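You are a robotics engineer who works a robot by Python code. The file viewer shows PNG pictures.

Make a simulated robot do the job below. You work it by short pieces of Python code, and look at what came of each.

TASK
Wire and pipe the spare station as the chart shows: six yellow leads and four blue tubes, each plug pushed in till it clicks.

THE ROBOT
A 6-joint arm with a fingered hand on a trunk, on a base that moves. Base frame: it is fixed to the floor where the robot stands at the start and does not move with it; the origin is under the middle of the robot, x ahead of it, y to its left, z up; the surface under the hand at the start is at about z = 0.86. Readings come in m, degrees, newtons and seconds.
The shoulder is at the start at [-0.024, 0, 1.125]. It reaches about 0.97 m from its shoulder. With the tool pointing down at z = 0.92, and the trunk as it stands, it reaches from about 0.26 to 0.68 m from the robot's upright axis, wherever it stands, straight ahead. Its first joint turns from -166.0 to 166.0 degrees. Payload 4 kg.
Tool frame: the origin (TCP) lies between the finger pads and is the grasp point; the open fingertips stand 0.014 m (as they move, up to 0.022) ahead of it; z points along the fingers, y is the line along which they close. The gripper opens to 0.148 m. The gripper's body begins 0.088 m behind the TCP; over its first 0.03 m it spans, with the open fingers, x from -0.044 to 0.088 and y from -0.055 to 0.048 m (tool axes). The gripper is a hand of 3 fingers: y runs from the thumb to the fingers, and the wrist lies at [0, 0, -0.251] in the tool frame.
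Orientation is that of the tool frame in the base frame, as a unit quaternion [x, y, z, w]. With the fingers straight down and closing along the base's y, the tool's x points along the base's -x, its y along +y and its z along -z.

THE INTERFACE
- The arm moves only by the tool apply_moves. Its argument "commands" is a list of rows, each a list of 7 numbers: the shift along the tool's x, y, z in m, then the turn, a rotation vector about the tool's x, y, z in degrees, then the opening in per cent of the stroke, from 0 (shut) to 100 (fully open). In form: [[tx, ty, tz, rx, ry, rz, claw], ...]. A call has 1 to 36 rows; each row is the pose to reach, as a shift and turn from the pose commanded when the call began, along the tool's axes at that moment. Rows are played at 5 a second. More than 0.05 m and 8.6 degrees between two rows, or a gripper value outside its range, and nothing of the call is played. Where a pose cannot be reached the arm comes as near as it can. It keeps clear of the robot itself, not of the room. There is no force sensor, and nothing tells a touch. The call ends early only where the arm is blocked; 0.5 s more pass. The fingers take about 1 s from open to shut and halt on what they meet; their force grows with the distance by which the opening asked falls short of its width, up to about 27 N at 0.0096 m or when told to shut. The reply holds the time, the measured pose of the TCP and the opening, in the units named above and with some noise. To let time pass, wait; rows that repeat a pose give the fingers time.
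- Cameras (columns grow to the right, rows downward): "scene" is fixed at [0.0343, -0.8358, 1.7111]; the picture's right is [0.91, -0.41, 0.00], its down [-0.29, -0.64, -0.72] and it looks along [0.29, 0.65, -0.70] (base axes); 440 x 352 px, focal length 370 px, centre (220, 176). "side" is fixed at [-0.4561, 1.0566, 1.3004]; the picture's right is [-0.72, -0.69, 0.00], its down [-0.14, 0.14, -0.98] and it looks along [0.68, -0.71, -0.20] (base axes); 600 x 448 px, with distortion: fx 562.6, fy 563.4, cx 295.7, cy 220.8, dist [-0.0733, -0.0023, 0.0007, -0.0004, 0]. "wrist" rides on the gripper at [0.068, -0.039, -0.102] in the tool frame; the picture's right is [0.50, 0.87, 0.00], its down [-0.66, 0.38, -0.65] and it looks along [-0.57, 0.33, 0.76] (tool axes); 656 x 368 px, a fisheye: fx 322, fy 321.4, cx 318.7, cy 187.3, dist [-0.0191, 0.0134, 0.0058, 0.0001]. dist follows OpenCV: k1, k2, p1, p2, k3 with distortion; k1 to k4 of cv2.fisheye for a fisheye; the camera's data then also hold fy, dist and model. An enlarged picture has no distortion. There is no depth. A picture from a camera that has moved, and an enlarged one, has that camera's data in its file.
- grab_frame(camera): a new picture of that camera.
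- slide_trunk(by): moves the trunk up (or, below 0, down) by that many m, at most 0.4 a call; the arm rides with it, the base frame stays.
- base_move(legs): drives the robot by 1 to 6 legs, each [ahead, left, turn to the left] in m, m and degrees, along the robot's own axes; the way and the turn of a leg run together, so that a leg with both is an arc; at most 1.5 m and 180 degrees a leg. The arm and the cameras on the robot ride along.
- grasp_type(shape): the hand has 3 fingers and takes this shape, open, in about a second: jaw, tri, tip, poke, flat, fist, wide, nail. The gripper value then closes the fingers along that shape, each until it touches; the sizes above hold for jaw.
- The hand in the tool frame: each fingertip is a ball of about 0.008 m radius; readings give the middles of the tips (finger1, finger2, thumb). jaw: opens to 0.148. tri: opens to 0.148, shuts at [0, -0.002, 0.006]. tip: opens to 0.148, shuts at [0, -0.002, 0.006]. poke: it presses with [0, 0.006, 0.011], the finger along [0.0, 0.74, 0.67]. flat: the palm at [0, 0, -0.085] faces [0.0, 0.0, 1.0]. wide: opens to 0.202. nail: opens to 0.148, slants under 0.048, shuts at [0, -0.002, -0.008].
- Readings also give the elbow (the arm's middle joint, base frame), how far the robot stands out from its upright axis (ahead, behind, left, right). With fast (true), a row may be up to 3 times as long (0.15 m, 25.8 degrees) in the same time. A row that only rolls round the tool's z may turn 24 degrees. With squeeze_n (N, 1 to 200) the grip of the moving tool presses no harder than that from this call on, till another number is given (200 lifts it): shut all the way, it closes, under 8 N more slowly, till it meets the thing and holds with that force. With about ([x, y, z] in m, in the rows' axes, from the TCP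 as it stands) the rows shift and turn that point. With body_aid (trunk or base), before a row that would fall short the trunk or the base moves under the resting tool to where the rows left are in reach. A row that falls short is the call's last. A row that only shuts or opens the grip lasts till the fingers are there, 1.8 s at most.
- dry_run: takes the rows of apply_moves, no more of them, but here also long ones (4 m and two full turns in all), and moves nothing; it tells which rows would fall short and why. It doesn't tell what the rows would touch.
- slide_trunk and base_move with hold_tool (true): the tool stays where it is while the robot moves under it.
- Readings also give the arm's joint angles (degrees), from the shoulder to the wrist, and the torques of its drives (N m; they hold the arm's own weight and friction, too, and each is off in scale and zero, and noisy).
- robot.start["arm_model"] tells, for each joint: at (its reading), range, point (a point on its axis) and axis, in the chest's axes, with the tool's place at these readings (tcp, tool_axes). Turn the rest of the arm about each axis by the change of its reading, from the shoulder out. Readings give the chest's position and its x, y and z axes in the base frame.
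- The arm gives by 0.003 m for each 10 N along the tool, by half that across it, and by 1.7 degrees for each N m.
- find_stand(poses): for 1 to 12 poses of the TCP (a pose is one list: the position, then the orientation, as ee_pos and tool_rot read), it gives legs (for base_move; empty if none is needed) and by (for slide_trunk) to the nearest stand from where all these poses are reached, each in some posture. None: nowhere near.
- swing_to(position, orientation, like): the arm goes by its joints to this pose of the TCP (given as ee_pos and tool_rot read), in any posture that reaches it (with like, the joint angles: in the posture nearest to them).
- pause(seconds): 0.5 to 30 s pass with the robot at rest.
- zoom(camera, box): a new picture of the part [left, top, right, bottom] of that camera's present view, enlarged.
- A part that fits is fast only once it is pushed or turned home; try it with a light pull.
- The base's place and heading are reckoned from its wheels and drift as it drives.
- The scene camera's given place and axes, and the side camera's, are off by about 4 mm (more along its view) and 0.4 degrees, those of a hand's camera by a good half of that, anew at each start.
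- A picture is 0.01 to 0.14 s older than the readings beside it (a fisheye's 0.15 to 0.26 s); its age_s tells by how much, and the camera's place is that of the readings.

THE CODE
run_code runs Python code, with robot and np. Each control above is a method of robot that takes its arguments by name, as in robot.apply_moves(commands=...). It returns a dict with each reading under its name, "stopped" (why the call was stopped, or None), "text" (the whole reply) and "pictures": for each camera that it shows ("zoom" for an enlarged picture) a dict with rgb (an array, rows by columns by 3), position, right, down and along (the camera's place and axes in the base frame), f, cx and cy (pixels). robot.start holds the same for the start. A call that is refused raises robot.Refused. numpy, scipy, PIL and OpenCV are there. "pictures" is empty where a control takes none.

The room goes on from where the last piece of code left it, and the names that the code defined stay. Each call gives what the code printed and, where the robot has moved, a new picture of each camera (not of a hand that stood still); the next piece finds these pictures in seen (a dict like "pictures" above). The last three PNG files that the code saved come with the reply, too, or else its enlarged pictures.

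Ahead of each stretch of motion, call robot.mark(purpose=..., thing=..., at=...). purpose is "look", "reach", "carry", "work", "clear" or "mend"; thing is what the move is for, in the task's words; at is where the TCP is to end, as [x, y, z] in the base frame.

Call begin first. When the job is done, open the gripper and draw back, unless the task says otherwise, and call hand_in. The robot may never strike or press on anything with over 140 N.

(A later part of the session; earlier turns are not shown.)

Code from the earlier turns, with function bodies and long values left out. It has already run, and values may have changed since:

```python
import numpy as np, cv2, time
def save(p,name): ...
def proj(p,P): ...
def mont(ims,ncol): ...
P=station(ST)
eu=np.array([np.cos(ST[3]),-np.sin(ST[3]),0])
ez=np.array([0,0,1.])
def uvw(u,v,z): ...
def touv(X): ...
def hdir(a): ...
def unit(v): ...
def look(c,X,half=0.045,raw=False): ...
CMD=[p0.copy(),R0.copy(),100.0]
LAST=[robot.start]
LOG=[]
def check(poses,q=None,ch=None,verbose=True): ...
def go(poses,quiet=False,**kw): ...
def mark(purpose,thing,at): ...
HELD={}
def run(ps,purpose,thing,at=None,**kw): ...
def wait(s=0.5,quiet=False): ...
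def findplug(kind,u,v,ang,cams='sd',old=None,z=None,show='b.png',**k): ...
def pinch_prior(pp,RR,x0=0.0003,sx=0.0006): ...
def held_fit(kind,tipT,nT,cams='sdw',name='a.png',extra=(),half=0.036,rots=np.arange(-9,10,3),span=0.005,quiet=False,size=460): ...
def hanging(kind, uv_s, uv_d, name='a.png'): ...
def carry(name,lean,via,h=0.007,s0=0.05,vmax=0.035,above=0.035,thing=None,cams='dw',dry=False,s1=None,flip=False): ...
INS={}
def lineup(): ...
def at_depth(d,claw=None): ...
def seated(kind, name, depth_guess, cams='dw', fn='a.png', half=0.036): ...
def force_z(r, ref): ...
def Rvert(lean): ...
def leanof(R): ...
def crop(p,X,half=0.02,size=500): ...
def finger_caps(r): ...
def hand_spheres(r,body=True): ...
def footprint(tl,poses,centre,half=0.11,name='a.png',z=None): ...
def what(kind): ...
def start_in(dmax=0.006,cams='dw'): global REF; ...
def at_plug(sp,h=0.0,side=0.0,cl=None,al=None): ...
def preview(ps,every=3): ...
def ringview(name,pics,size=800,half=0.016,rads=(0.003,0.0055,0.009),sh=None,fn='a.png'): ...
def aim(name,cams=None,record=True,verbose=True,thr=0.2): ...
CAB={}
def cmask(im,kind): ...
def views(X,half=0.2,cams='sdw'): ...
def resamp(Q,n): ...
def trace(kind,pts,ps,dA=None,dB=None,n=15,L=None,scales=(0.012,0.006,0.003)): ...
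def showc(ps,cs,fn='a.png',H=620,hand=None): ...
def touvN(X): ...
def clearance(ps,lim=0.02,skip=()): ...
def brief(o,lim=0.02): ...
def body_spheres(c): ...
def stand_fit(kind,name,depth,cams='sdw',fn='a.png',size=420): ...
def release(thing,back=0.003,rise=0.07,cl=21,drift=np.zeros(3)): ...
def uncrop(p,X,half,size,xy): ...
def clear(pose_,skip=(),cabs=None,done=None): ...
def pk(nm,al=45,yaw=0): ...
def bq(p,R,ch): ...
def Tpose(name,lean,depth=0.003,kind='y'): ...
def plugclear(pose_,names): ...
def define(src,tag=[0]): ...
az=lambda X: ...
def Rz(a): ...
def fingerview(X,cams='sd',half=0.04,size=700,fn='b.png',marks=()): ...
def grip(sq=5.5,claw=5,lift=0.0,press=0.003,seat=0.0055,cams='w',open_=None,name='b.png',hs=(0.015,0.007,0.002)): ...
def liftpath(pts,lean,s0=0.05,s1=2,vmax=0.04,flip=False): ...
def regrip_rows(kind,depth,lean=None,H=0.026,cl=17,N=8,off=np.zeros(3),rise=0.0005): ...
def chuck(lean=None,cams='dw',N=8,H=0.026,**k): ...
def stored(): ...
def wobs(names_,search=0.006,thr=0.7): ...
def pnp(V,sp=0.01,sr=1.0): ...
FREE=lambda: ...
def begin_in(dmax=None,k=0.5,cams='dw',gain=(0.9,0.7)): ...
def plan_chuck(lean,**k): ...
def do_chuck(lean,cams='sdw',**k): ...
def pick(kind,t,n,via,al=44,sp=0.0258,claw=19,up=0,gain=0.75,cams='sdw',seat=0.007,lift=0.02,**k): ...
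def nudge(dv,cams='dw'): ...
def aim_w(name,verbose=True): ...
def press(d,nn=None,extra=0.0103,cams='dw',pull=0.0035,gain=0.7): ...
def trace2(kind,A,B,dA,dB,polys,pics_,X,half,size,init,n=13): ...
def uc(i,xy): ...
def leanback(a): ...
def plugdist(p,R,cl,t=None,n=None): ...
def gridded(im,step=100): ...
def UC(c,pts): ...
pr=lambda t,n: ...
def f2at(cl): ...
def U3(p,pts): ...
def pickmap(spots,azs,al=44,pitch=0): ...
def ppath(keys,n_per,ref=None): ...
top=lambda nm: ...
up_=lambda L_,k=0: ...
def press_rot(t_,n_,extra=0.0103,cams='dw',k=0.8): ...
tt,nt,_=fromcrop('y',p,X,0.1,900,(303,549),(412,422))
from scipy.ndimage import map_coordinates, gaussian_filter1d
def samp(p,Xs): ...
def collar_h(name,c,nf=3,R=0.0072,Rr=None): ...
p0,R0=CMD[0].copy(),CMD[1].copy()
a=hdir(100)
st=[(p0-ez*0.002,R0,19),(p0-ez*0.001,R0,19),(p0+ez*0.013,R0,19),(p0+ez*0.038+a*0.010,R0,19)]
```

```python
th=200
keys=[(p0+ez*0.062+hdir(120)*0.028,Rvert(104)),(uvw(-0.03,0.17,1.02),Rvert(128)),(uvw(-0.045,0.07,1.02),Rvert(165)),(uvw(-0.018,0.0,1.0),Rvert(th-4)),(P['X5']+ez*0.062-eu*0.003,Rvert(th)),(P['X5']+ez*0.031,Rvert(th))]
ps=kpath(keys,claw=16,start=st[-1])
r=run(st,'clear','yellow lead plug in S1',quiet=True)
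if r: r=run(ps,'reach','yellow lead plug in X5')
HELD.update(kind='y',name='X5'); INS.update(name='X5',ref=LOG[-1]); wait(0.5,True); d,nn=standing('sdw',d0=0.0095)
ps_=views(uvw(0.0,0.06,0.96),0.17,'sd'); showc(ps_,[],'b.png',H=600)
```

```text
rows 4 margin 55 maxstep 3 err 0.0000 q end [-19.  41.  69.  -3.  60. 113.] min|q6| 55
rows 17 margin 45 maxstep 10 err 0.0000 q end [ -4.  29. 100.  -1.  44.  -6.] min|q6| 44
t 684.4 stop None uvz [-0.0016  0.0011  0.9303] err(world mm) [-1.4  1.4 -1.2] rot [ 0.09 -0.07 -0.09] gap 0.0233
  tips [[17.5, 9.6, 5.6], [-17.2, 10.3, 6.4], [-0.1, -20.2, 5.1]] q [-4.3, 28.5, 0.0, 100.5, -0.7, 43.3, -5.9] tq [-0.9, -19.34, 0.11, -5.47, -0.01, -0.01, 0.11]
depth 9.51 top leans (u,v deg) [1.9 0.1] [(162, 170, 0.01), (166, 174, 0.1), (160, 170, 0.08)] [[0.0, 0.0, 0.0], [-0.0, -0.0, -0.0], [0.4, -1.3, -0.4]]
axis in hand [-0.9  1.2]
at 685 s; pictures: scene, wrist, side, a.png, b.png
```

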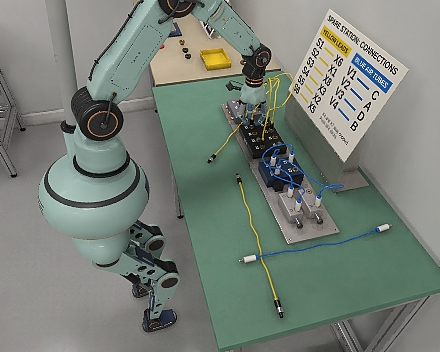

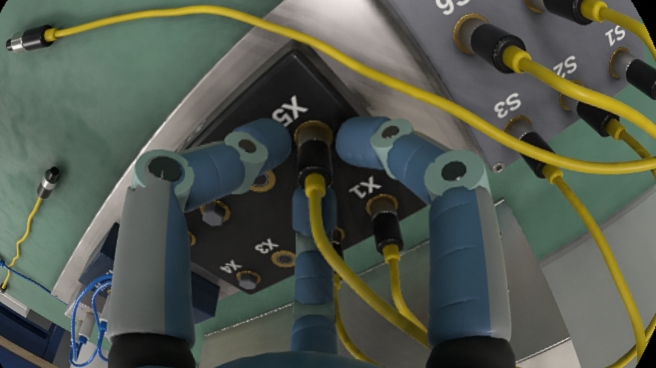

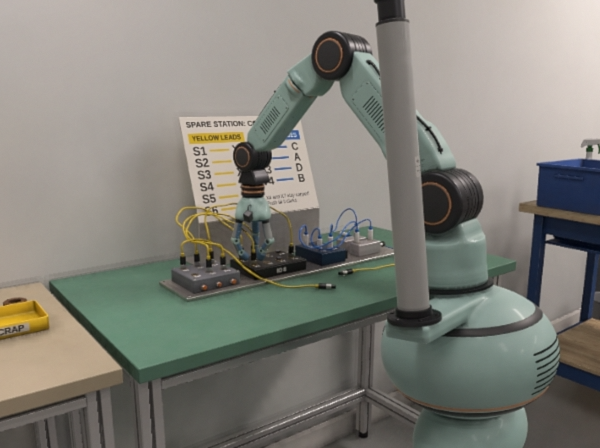

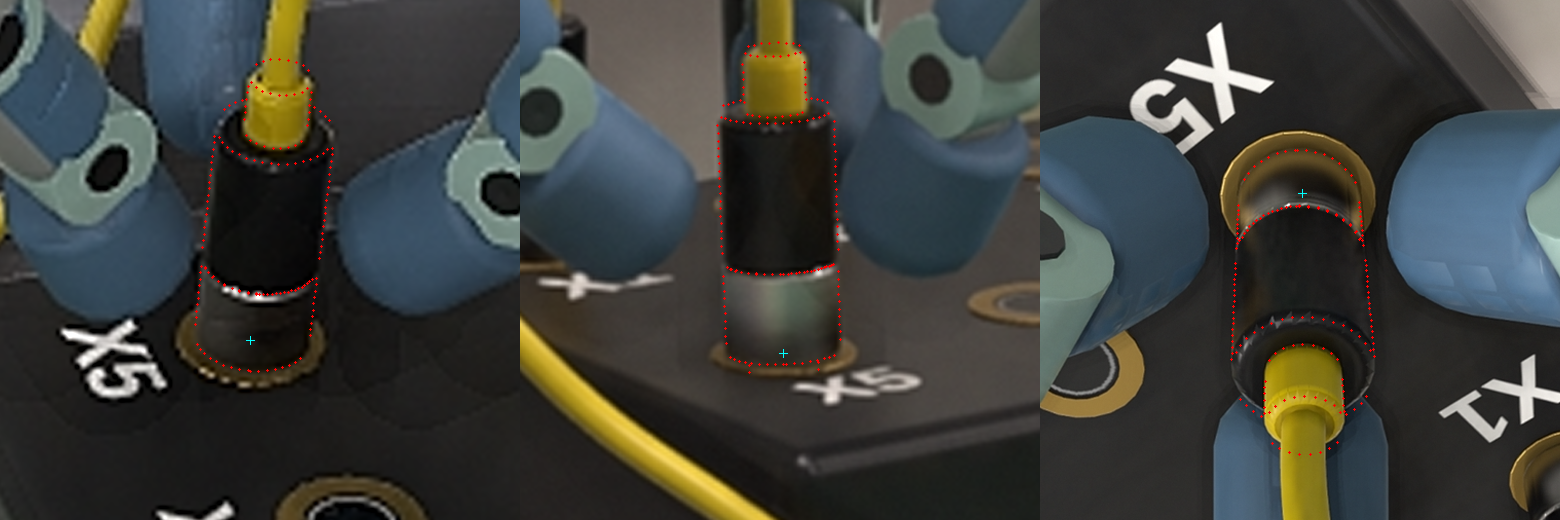

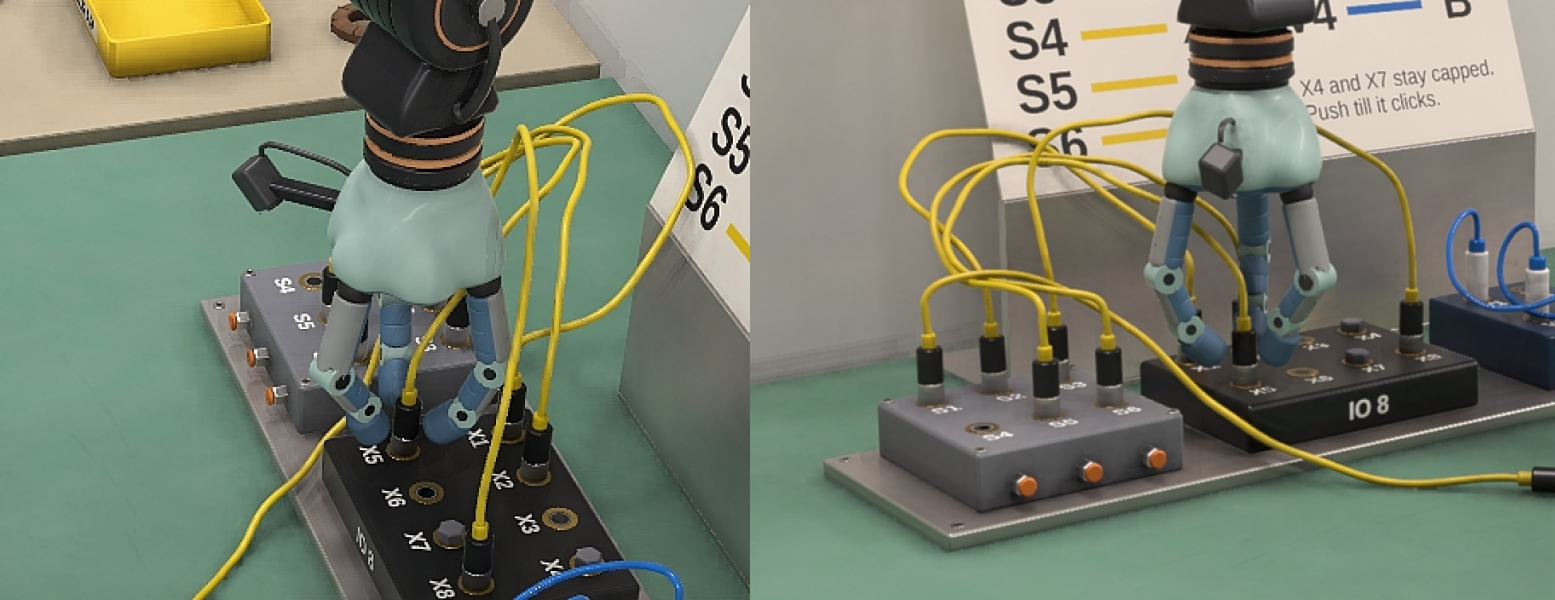

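```python
ch=lambda k,cs='ds': [round(collar_h(k,c,nf=2)[0],2) for c in cs]
print('before',ch('X5'))
mark('work','yellow lead plug into X5',CMD[0]-ez*0.001)
p0,R0=CMD[0].copy(),CMD[1].copy(); dv=R0@np.r_[(INS['xy']-[0,0.0005])*0.5,0]; p0=p0+dv
r=go([(p0,R0,2),(p0,R0,2)]+[(p0-ez*0.0113*k,R0,2) for k in (0.2,0.5,0.8,0.95,1.0)],squeeze_n=20); print('push',force_z(r,INS['ref'])); print('pushed',ch('X5'))
print(light_pull('X5','sd',pull=0.0016)); print('pulled',ch('X5')); print(LAST[0]['fingertips'])
```

```text
before [np.float64(12.8), np.float64(12.65)]
t 687.2 stop None uvz [-9.000e-04  6.000e-04  9.268e-01] err(world mm) [-1.2  1.1  6.6] rot [ 0.05 -0.48 -0.25] gap 0.0129
  tips [[9.9, 5.3, 4.5], [-10.9, 6.6, 4.6], [0.3, -12.0, 4.7]] q [-4.2, 28.9, 0.0, 100.4, -0.7, 42.7, -6.0] tq [0.57, -9.76, 0.03, -0.56, -0.15, -0.32, 0.02]
push [-1.3  1.5 19.6]
pushed [np.float64(12.4), np.float64(11.95)]
depth 9.93 top leans (u,v deg) [ 1.6 -0.8] [(117, 119, 0.01), (116, 120, 0.03)] [[-0.0, 0.0, -0.0], [0.0, 0.0, 0.0]]
t 688.6 stop None uvz [ 2.000e-04 -8.000e-04  9.293e-01] err(world mm) [-0.3 -0.5 -1. ] rot [ 0.02 -0.16 -0.25] gap 0.0124
  tips [[11.2, 5.5, 5.1], [-10.9, 6.6, 4.6], [0.3, -12.0, 4.7]] q [-4.2, 28.7, 0.0, 100.4, -0.7, 43.2, -6.0] tq [-0.73, -20.74, -0.17, -6.78, 0.07, 0.17, 0.04]
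pull force [ 0.4 -0.  -4.1]
depth 9.92 top leans (u,v deg) [ 1.3 -0.8] [(115, 120, 0.01), (128, 133, 0.02)] [[-0.0, -0.0, -0.0], [0.0, 0.0, 0.0]]
(np.float64(0.009925518386793009), np.float64(0.00991923360020186))
pulled [np.float64(12.3), np.float64(12.15)]
[[0.0112, 0.0055, 0.0051], [-0.0109, 0.0066, 0.0046], [0.0003, -0.012, 0.0047]]
at 689 s; pictures: scene, wrist, side, a.png
```

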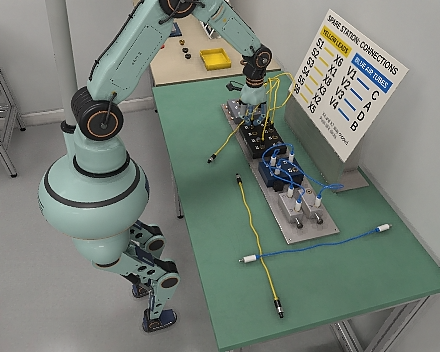

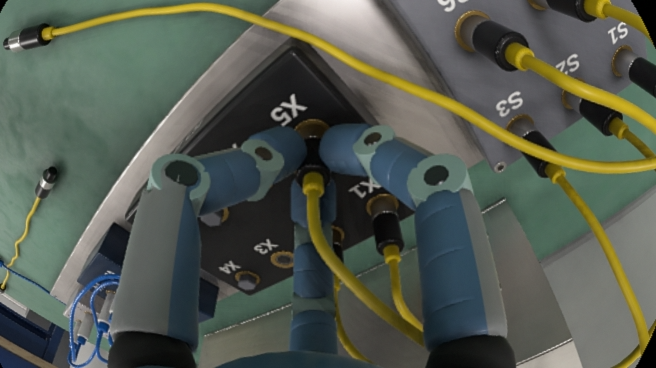

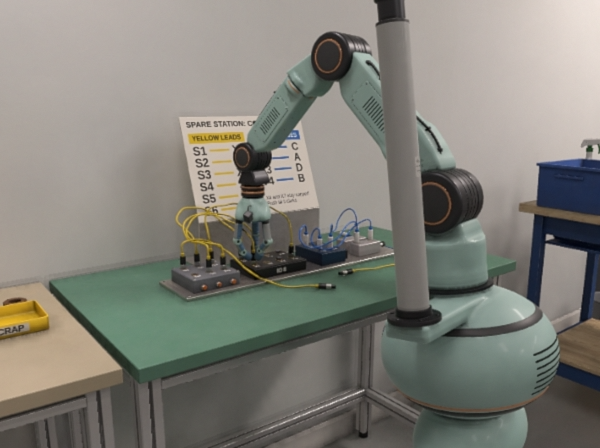

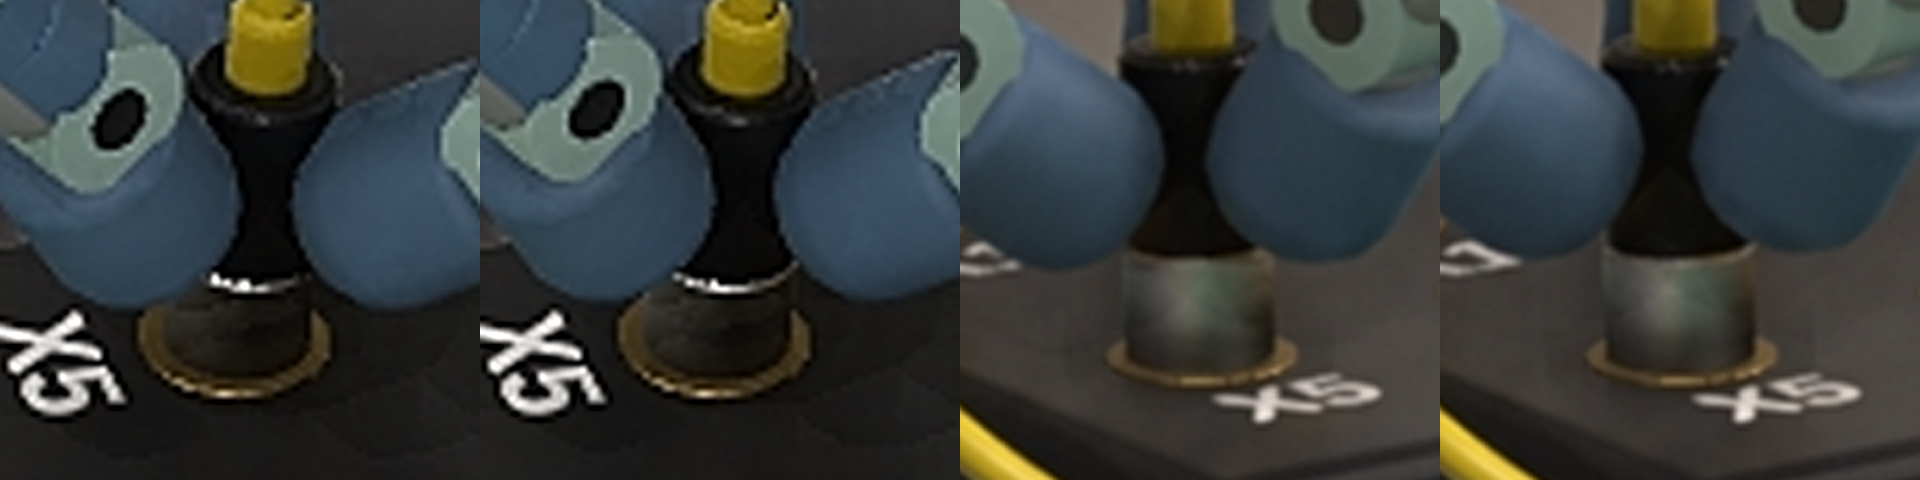

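```python
U=touv(tt); tt,nt,_=findplug('y',U[0],U[1],226)
p0,R0=CMD[0].copy(),CMD[1].copy(); a=hdir(205)
st=[(p0-ez*0.001,R0,19),(p0,R0,19),(p0+ez*0.013,R0,19),(p0+ez*0.036+a*0.012,R0,19),(p0+ez*0.052+a*0.035,R0,19)]
ps=leave_reach(st,'y',tt,nt,[uvw(-0.095,-0.045,0.975)],al=44,s0=0.03,dry=True)
```

```text
tip uv [-0.1905 -0.1153  0.8677] ang -134.3 pitch 0.2 [(186, 189, 0.12), (194, 199, 0.1)] score 4.8
rows 15 margin 37 maxstep 6 err 0.0000 q end [-10.  38. 106. -21.  73. -12.] min|q6| 43
clear mm(row): cS3 -8(2) pX5 7(0) cX5 9(3) X 14(0) cS5 14(0) pX2 18(0)
forearm mm(row):  | last elbow [-0.225 -0.029  1.362] wrist [-0.037  0.042  1.079]
at 689 s; pictures: b.png
```

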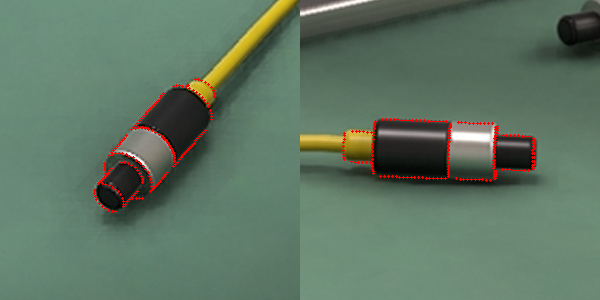

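```python
r=leave_reach(st,'y',tt,nt,[uvw(-0.095,-0.045,0.975)],al=44,s0=0.03,dry=False)
if r and not r['stopped']: out=take(cams='sdw',seat=0.0075)
```

```text
rows 15 margin 37 maxstep 6 err 0.0000 q end [-10.  38. 106. -21.  73. -12.] min|q6| 43
clear mm(row): cS3 -8(2) pX5 7(0) cX5 9(3) X 14(0) cS5 14(0) pX2 18(0)
forearm mm(row):  | last elbow [-0.225 -0.029  1.362] wrist [-0.037  0.042  1.079]
rows 5 margin 41 maxstep 4 err 0.0000 q end [ -3.  20. 106.  -1.  47.  -7.] min|q6| 43
rows 10 margin 37 maxstep 6 err 0.0000 q end [-10.  38. 106. -21.  73. -12.] min|q6| 48
t 692.6 stop None uvz [-0.1658 -0.0881  0.9037] err(world mm) [-2.7 -0.3 -0.7] rot [-0.1   0.15 -0.16] gap 0.0294
  tips [[19.6, 11.1, 5.3], [-18.7, 10.8, 5.9], [-0.3, -22.5, 6.0]] q [-9.7, 37.8, 0.0, 106.1, -20.9, 72.9, -12.0] tq [-1.13, -19.27, 0.09, -3.79, -0.04, 0.72, 0.09]
hand camera: shift uvz [ 1.  -0.2  0.2] ang -134.5 [(133, 142, 0.06)] score 4.8
rows 7 margin 41 maxstep 1 err 0.0000 q end [ -9.  41. 106. -21.  70. -11.] min|q6| 70
t 694.7 stop None uvz [-0.1655 -0.0894  0.8743] err(world mm) [-0.1  1.   1.2] rot [-0.15  0.06  0.08] gap 0.0216
  tips [[13.1, 4.5, 2.4], [-14.5, 4.3, 3.7], [0.4, -13.6, 4.2]] q [-9.5, 41.4, 0.0, 105.4, -21.3, 70.1, -11.0] tq [-0.75, -17.92, -0.1, -2.75, -0.05, 0.08, 0.02]
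table force [0.8 0.4 4.9]
t 696.0 stop None uvz [-0.1653 -0.0896  0.9019] err(world mm) [0.1 0.8 1.3] rot [-0.15  0.06  0.08] gap 0.0213
  tips [[12.8, 4.4, 3.7], [-14.4, 5.3, 3.5], [0.4, -13.6, 4.2]] q [-9.6, 38.0, 0.0, 106.1, -20.9, 72.6, -12.0] tq [-0.81, -18.83, -0.17, -4.0, -0.13, 0.98, 0.04]
tip [ -0.2 -21.5  31.4] alpha 46.1 side -0.6 tilt 92.1 sp 28.9 off [ 0.2 -1.5 -1.6] [(145, 146, 0.03), (142, 144, 0.09), (108, 117, 0.1)] score [3.1, 4.1, 4.9] shifts [[0.4, 0.4, -0.4], [0.6, 0.9, -0.9], [0.0, -0.0, 0.0]]
at 696 s; pictures: scene, wrist, side, a.png, b.png
```

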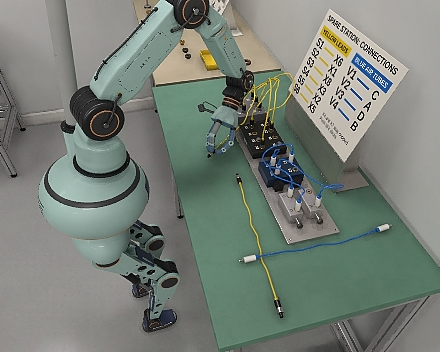

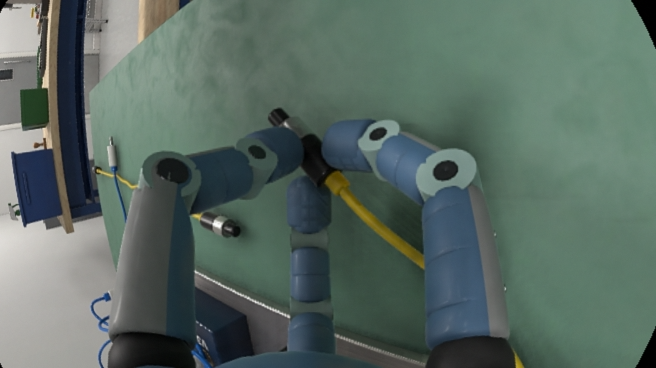

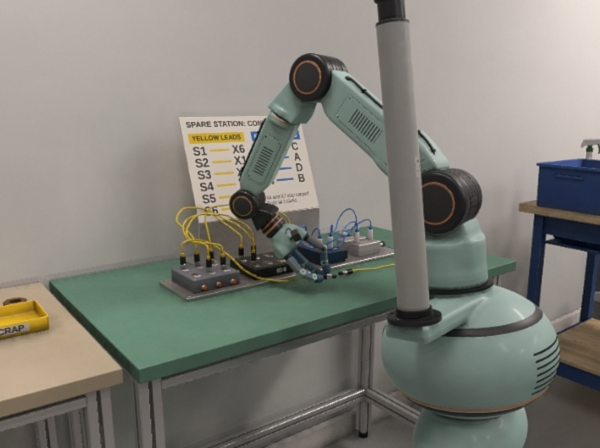

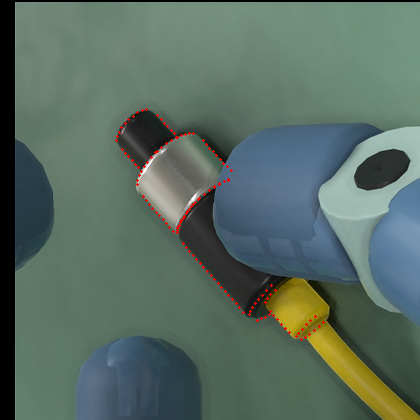

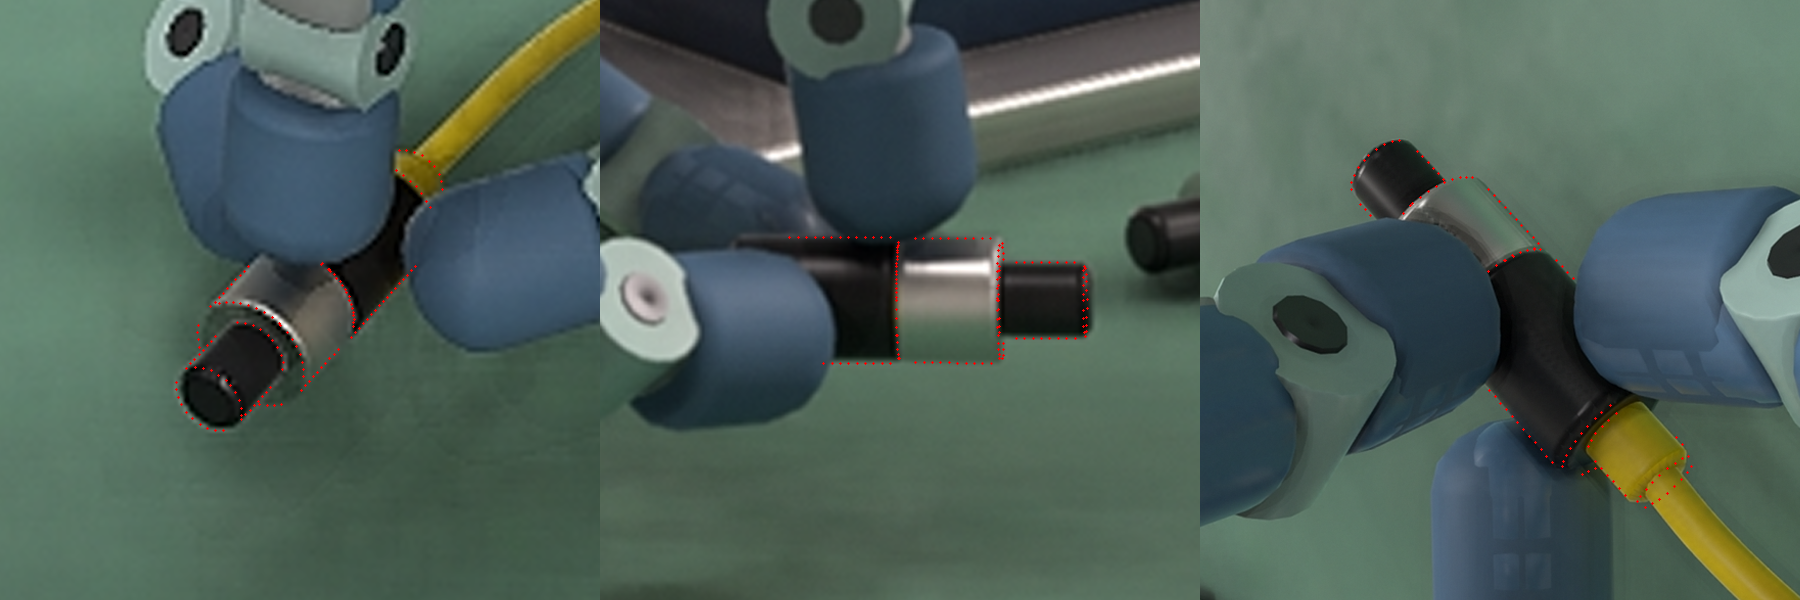

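```python
leans('X6',[215,225,230,235,240],[245,255,265])
keys=[(uvw(-0.13,-0.062,0.95),Rhand(226,24,46)),(uvw(-0.095,-0.052,1.005),Rhand(228,3,226)),(uvw(-0.05,-0.046,1.012),Rhand(230,30,228))]
ps=carryk('X6',230,keys,above=0.025,dry=True)
```

```text
lean 215 ([14.0, 23.0, 134.0, 124.0, 37.0, -159.0], 13) X 10 pX5 12 cS3 13 cX5 16
lean 225 ([18.0, 25.0, 129.0, 106.0, 40.0, -153.0], 18) cS3 5 X 10 pX5 14 cX5 19
lean 230 ([19.0, 26.0, 127.0, 98.0, 42.0, -150.0], 20) cS3 1 X 10 pX5 15 cX5 20
lean 235 ([20.0, 27.0, 124.0, 91.0, 44.0, -148.0], 23) cS3 -3 X 10 pX5 16 cX5 22
lean 240 ([21.0, 28.0, 121.0, 84.0, 46.0, -146.0], 26) cS3 -7 X 10 pX5 17 pX8 21
chuck 245 cS3 -14 cS5 3 pX5 6 pX2 8 cX5 12 X 15 | high cS3 -16 cS5 7 pX5 8 cX5 12
chuck 255 cS3 -14 cS5 7 pX2 10 pX5 11 X 15 cX5 18 cX1 19 | high cS3 -14 cS5 9 pX5 12
chuck 265 cS3 -14 cX1 14 cS5 15 X 15 pX2 15 pX5 16 pX1 19 cX5 21 | high cS3 -12
rows 17 margin 17 maxstep 13 err 0.0000 q end [  19.   24.  127.   96.   42. -148.] min|q6| 29
clear mm(row): cS3 -5(15) X 6(16) pX5 18(16)
forearm mm(row):  | last elbow [-0.277 -0.146  1.425] wrist [-0.118 -0.187  1.119]
0 tip [-0.187 -0.113  0.902] nose az -134 pitch -2 hand lean 46/42 low 0.892 cam [-0.183 -0.005  1.02 ]
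3 tip [-0.157 -0.094  0.939] nose az -133 pitch -24 hand lean 46/20 low 0.943 cam [-0.189 -0.022  1.078]
6 tip [-0.12  -0.079  0.968] nose az -131 pitch -46 hand lean 227/2 low 0.985 cam [-0.191 -0.048  1.109]
9 tip [-0.08  -0.066  0.966] nose az -127 pitch -64 hand lean 226/20 low 0.984 cam [-0.181 -0.068  1.09 ]
12 tip [-0.05  -0.054  0.962] nose az -124 pitch -77 hand lean 229/34 low 0.978 cam [-0.168 -0.079  1.068]
15 tip [-0.002 -0.04   0.918] nose az 58 pitch -90 hand lean 231/46 low 0.931 cam [-0.132 -0.084  1.002]
16 tip [-0.    -0.04   0.908] nose az -149 pitch -90 hand lean 231/46 low 0.921 cam [-0.129 -0.084  0.992]
at 696 s; pictures: none, as the robot has not moved
```

```python
r=carryk('X6',230,keys,above=0.025,cams='dw')
ps_=views(uvw(0.0,0.04,0.96),0.17,'sd'); showc(ps_,[],'b.png',H=600)
```

```text
rows 17 margin 17 maxstep 13 err 0.0000 q end [  19.   24.  127.   96.   42. -148.] min|q6| 29
t 699.8 stop None uvz [-0.0047 -0.0469  0.945 ] err(world mm) [-0.1 -0.8  0.1] rot [-0.13 -0.15 -0.05] gap 0.0213
  tips [[12.8, 4.4, 3.7], [-13.0, 5.2, 4.7], [0.0, -14.0, 3.4]] q [19.2, 24.2, 0.0, 126.7, 96.5, 41.6, -147.9] tq [0.41, -16.44, 0.25, -4.3, 0.39, 0.65, 0.05]
tip [  0.  -20.3  32.4] alpha 44.1 side -0.5 tilt 2.0 sp 28.7 off [ 0.4 -1.4 -1.4] [(108, 109, 0.1), (109, 118, 0.05)] score [4.0, 4.9] shifts [[1.1, 1.1, 0.4], [-0.0, 0.0, 0.0]]
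[('d', 0.85, [0.1, 0.1, -0.1], [1.9, 1.7, 7.7]), ('w', 0.97, [-0.4, -0.7, -0.8], [1.3, 1.4, 8.0])]
tip - socket (u,v,z mm) [1.75 1.83 7.59] sd [0.21 0.13 0.15]
at 703 s; pictures: scene, wrist, side, a.png, b.png
```

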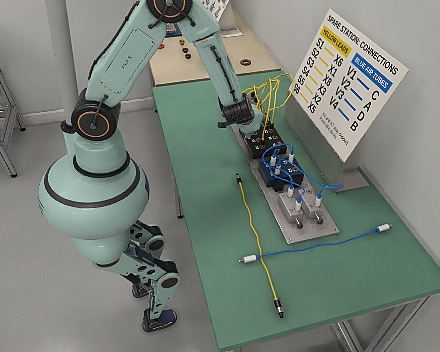

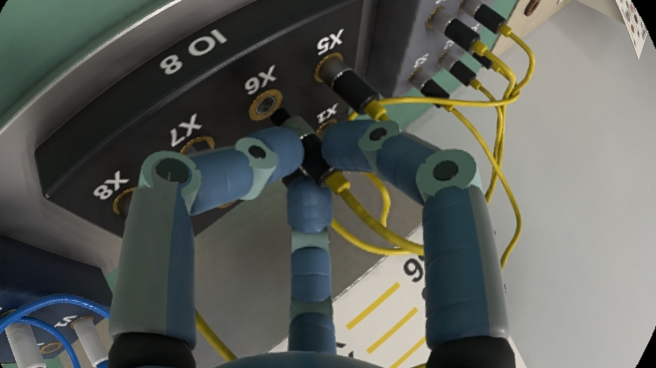

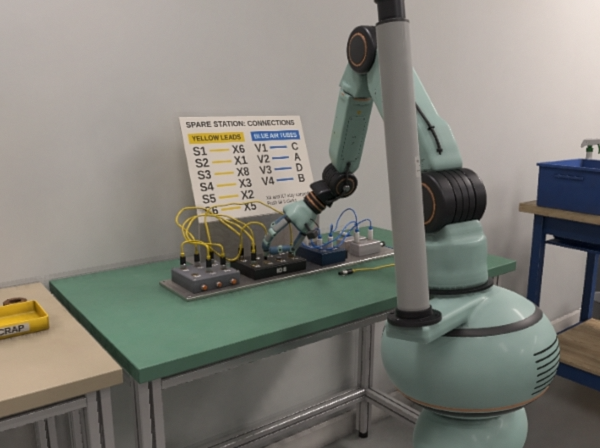

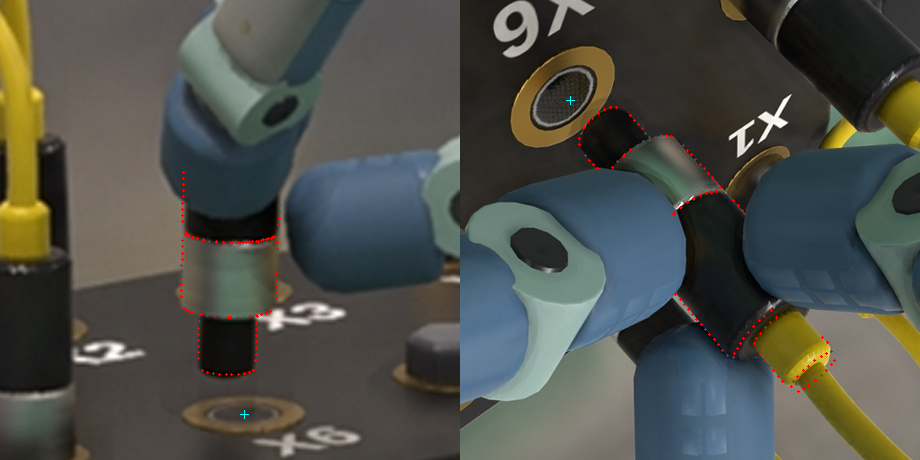

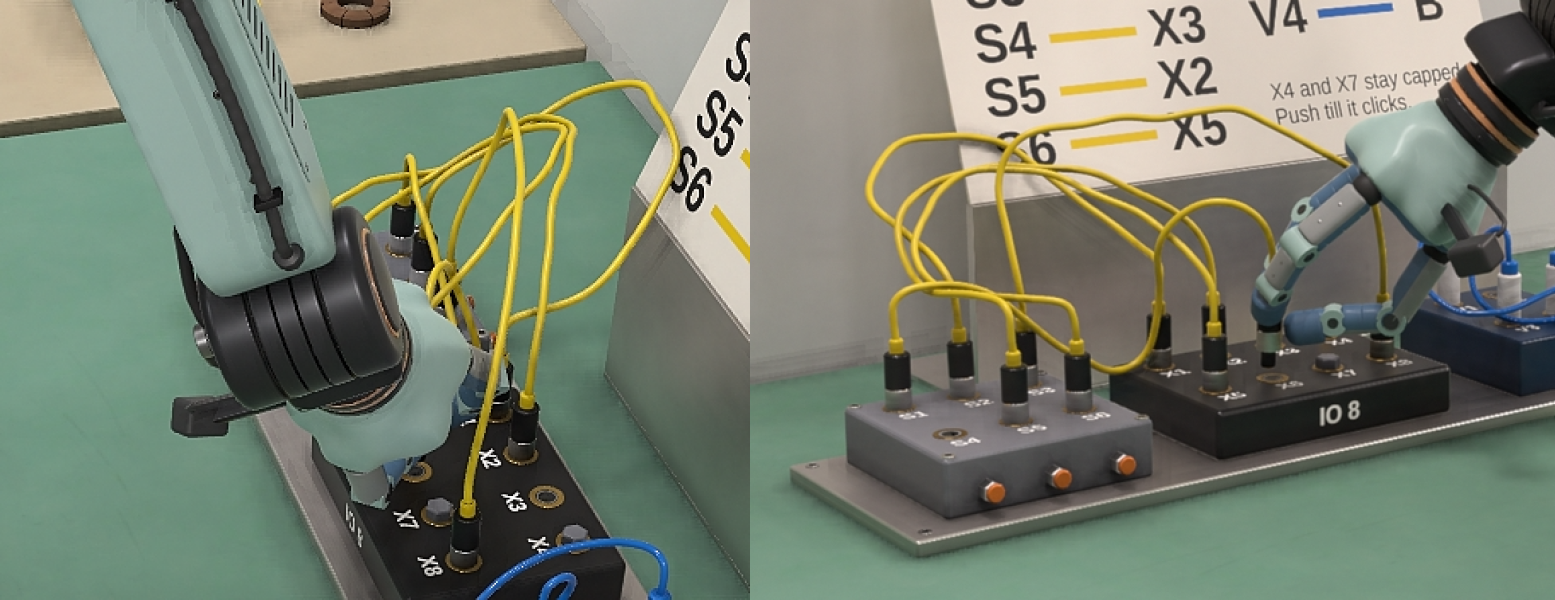

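```python
square(h=0.003,cams='dw')
```

```text
rows 2 margin 21 maxstep 1 err 0.0000 q end [  19.   24.  126.   95.   40. -146.] min|q6| 40
t 705.5 stop None uvz [-0.0067 -0.0466  0.9398] err(world mm) [-0.8  0.7 -0.8] rot [ 0.21 -0.11 -0.06] gap 0.0213
  tips [[12.8, 4.4, 3.7], [-13.0, 5.2, 4.7], [0.0, -14.0, 3.4]] q [18.7, 24.3, 0.0, 126.2, 95.1, 40.1, -146.0] tq [-0.04, -16.13, -0.23, -4.1, 0.34, 0.7, 0.05]
tip [  0.1 -20.3  32.6] alpha 43.9 side -0.4 tilt 0.6 sp 28.8 off [ 0.3 -1.4 -1.4] [(105, 109, 0.01), (109, 118, 0.05)] score [4.1, 4.5] shifts [[1.8, 1.6, 1.1], [-0.0, 0.0, -0.0]]
[('d', 0.71, [0.0, 0.0, -0.0], [0.3, 1.6, 3.3]), ('w', 0.79, [-1.0, -0.5, -1.6], [-0.4, 0.6, 3.8])]
tip - socket (u,v,z mm) [0.82 1.01 2.94] sd [0.21 0.13 0.15]
at 706 s; pictures: scene, wrist, side, a.png
```

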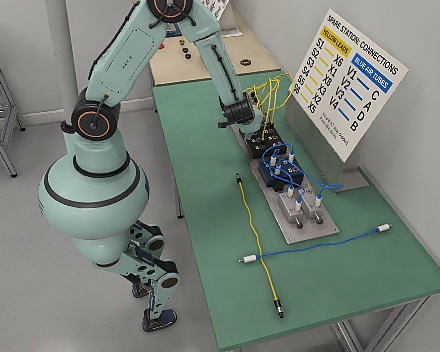

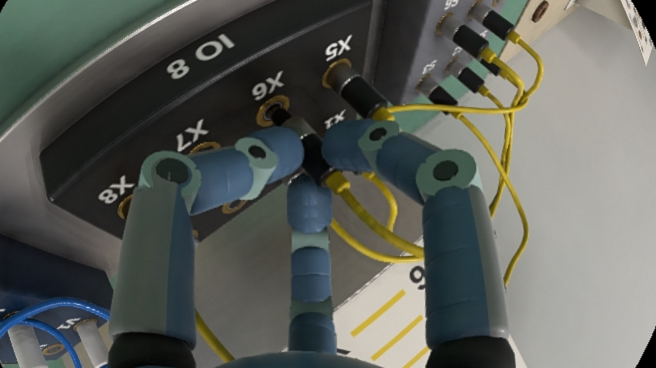

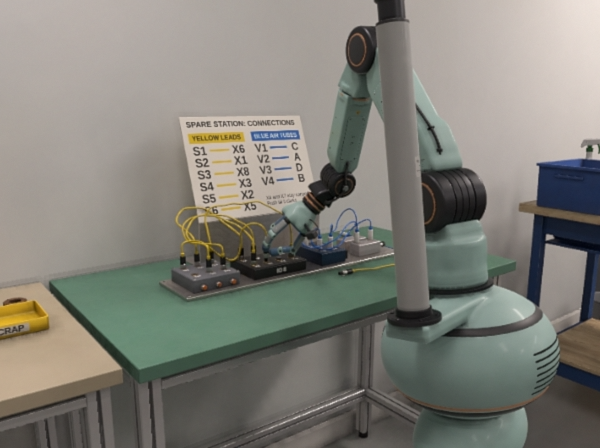

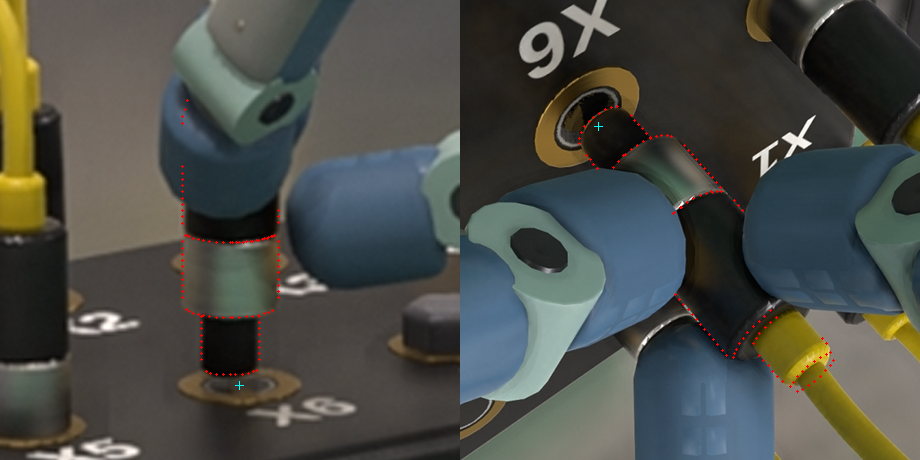

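```python
d,nn=begin_in(dmax=0.0059,cams='dw',k=0.7,gain=(0.95,0.95))
```

```text
rows 7 margin 20 maxstep 1 err 0.0000 q end [  19.   25.  127.   96.   40. -148.] min|q6| 39
t 709.9 stop None uvz [-0.0067 -0.0475  0.933 ] err(world mm) [0.1 0.2 1.4] rot [ 0.22 -0.05 -0.15] gap 0.0214
  tips [[13.4, 6.1, 3.8], [-13.1, 5.5, 3.3], [0.0, -14.0, 3.4]] q [18.6, 25.2, 0.0, 126.4, 96.4, 39.7, -147.7] tq [0.11, -15.44, -0.2, -2.97, 0.2, 0.39, 0.06]
force [0.5 0.4 1.4]
tip [ -0.1 -17.9  30.6] alpha 45.1 side -0.8 tilt 1.1 sp 25.8 off [ 0.4 -0.6 -0.6] [(101, 104, 0.03), (118, 128, 0.11)] score [3.4, 3.9] shifts [[1.4, 1.1, 1.1], [-0.0, 0.0, -0.0]]
[('d', 0.67, [0.1, 0.2, -0.1], [-0.3, 0.1, -1.7]), ('w', 0.43, [-0.7, -0.6, -1.3], [-1.0, -0.2, -1.6])]
tip - socket (u,v,z mm) [-0.2  -0.08 -1.79] sd [0.31 0.25 0.18]
depth 1.89 top leans (u,v deg) [-0.   0.9] [(104, 106, 0.01), (122, 130, 0.08)] [[0.0, 0.0, 0.0], [0.8, -0.4, -2.2]]
at 712 s; pictures: scene, wrist, side, a.png
```

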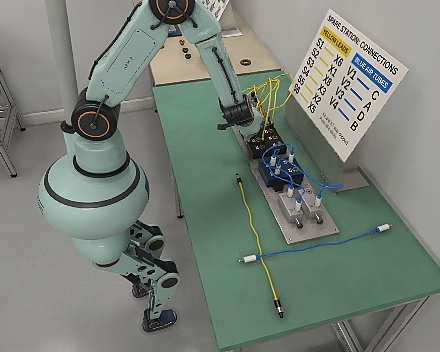

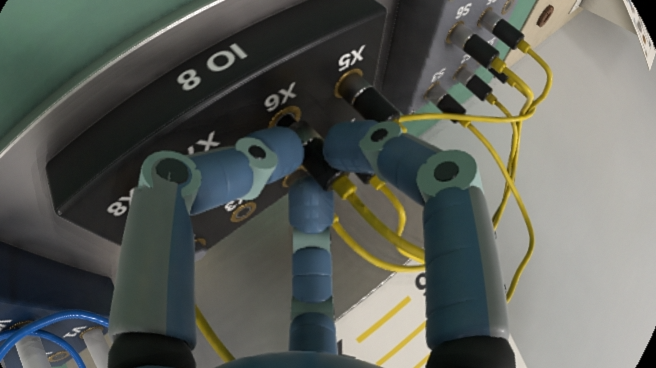

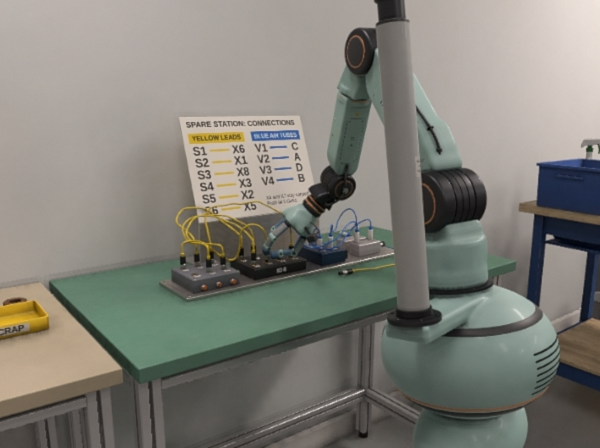

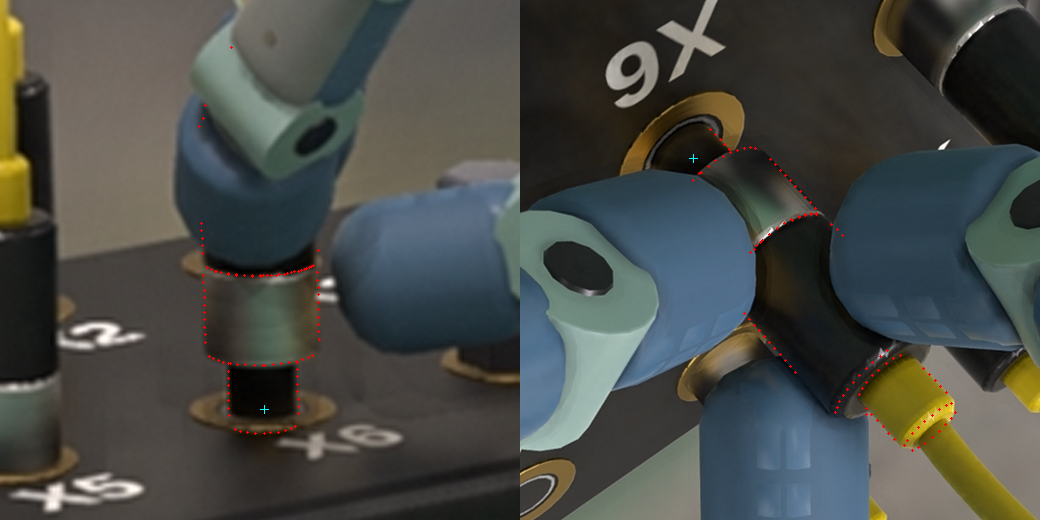

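```python
d,nn=nudge(-ez*0.0014)
Xv=uvw(0.02,0.02,0.97); TP={c:look(c,Xv,0.15) for c in 'sd'}
save(mont([gridded(crop(TP[c],Xv,0.13,950)) for c in 'sd'],2),'a.png')
```

```text
force [-0.4 -0.1  2.3]
depth 2.05 top leans (u,v deg) [0.5 0.7] [(106, 108, 0.01), (129, 140, 0.12)] [[0.0, 0.0, 0.0], [1.2, -0.1, -1.9]]
at 715 s; pictures: scene, wrist, side, b.png, a.png
```

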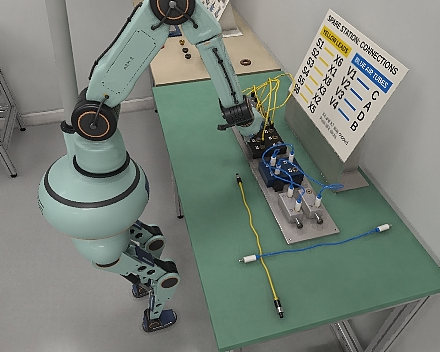

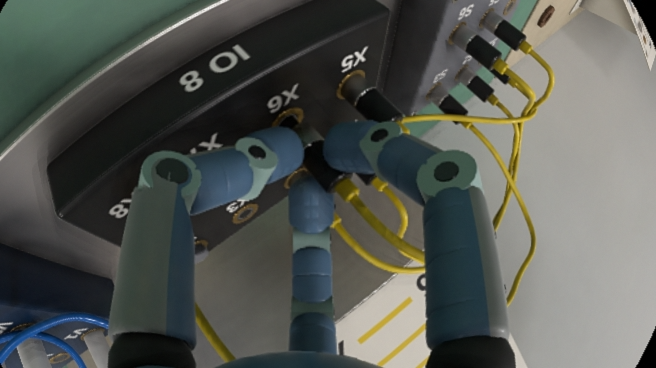

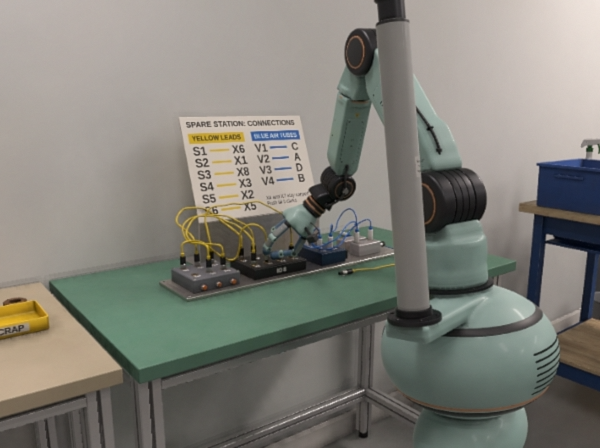

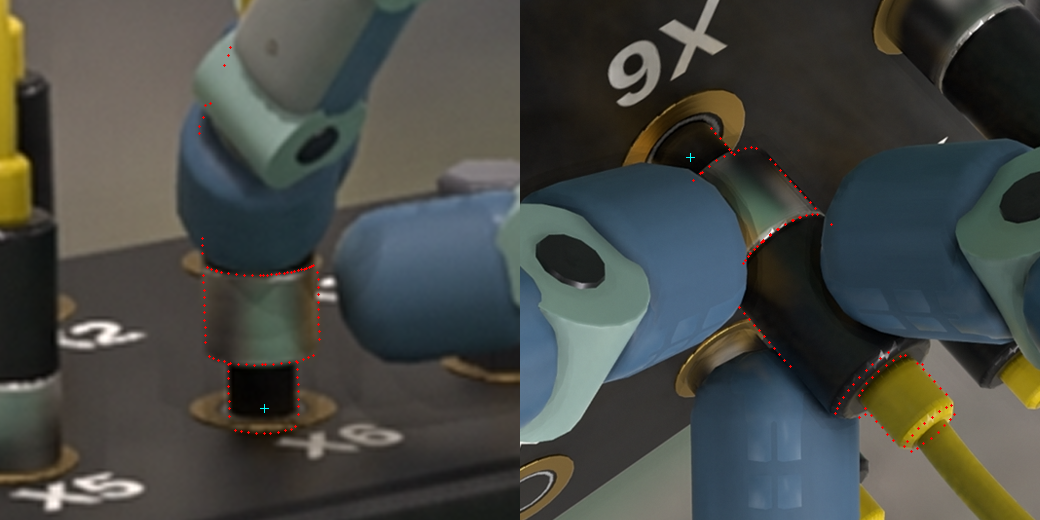

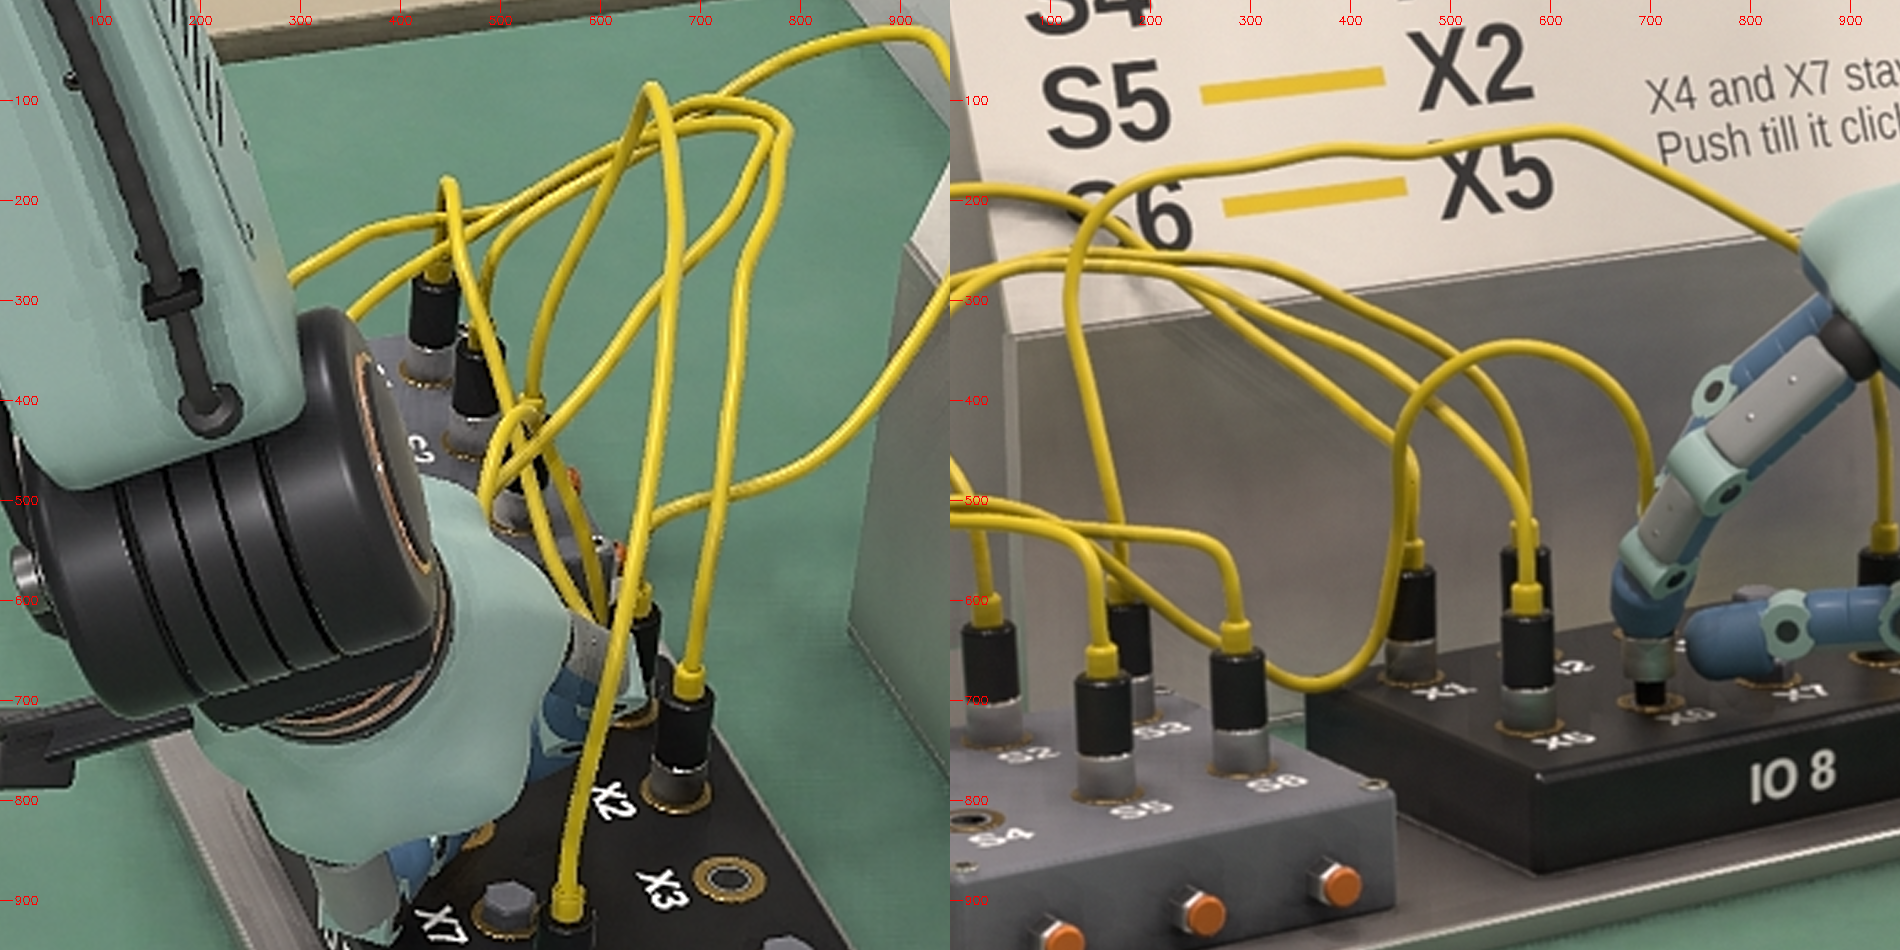

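```python
CAB['S1']=resamp(np.array([uvw(*x) for x in [(.062,.17,.945),(.058,.16,.978),(.047,.135,.983),(.042,.10,.96),(.04,.065,.925),(.04,.04,.905),(.035,.03,.93),(.025,.025,.98),(.012,0.005,1.012),(0.003,-.025,1.0),(0,-.04,.96)]]),90)
ps=stand_up(258,H=0.024,dry=True)
```

```text
g0 [0.1 8.5 5. ] h0 25.0
rows 11 margin 21 maxstep 11 err 0.0000 q end [  0.  27. 102.   0.  44. -69.] min|q6| 30
clear mm(row): cS3 -15(8) X 1(0) cS1 2(11) cS5 9(12) pX5 11(4) pX2 11(12) cX5 17(4) cX1 18(12)
at 715 s; pictures: none, as the robot has not moved
```

```python
d,nn=stand_up(258,H=0.024,cams='sdw')
```

```text
g0 [0.1 8.5 5. ] h0 25.0
rows 11 margin 21 maxstep 11 err 0.0000 q end [  0.  27. 102.   0.  44. -69.] min|q6| 30
t 720.2 stop None uvz [-8.000e-04 -4.070e-02  9.377e-01] err(world mm) [-0.4  0.7  0.5] rot [-0.34  0.06 -0.12] gap 0.0199
  tips [[10.9, 6.3, 4.0], [-10.8, 6.1, 3.7], [-0.2, -15.3, 4.9]] q [0.3, 27.0, 0.0, 101.6, -0.3, 43.8, -68.9] tq [-0.21, -18.23, 0.17, -5.87, -0.17, 0.12, 0.07]
depth 0.66 top leans (u,v deg) [ 0.7 -3.9] [(58, 58, 0.02), (84, 88, 0.05), (130, 134, 0.08)] [[0.0, -0.0, 0.0], [0.0, 0.0, 0.0], [-0.9, -0.2, -2.0]]
axis in hand [-1.1 -0.9]
at 720 s; pictures: scene, wrist, side, a.png
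```

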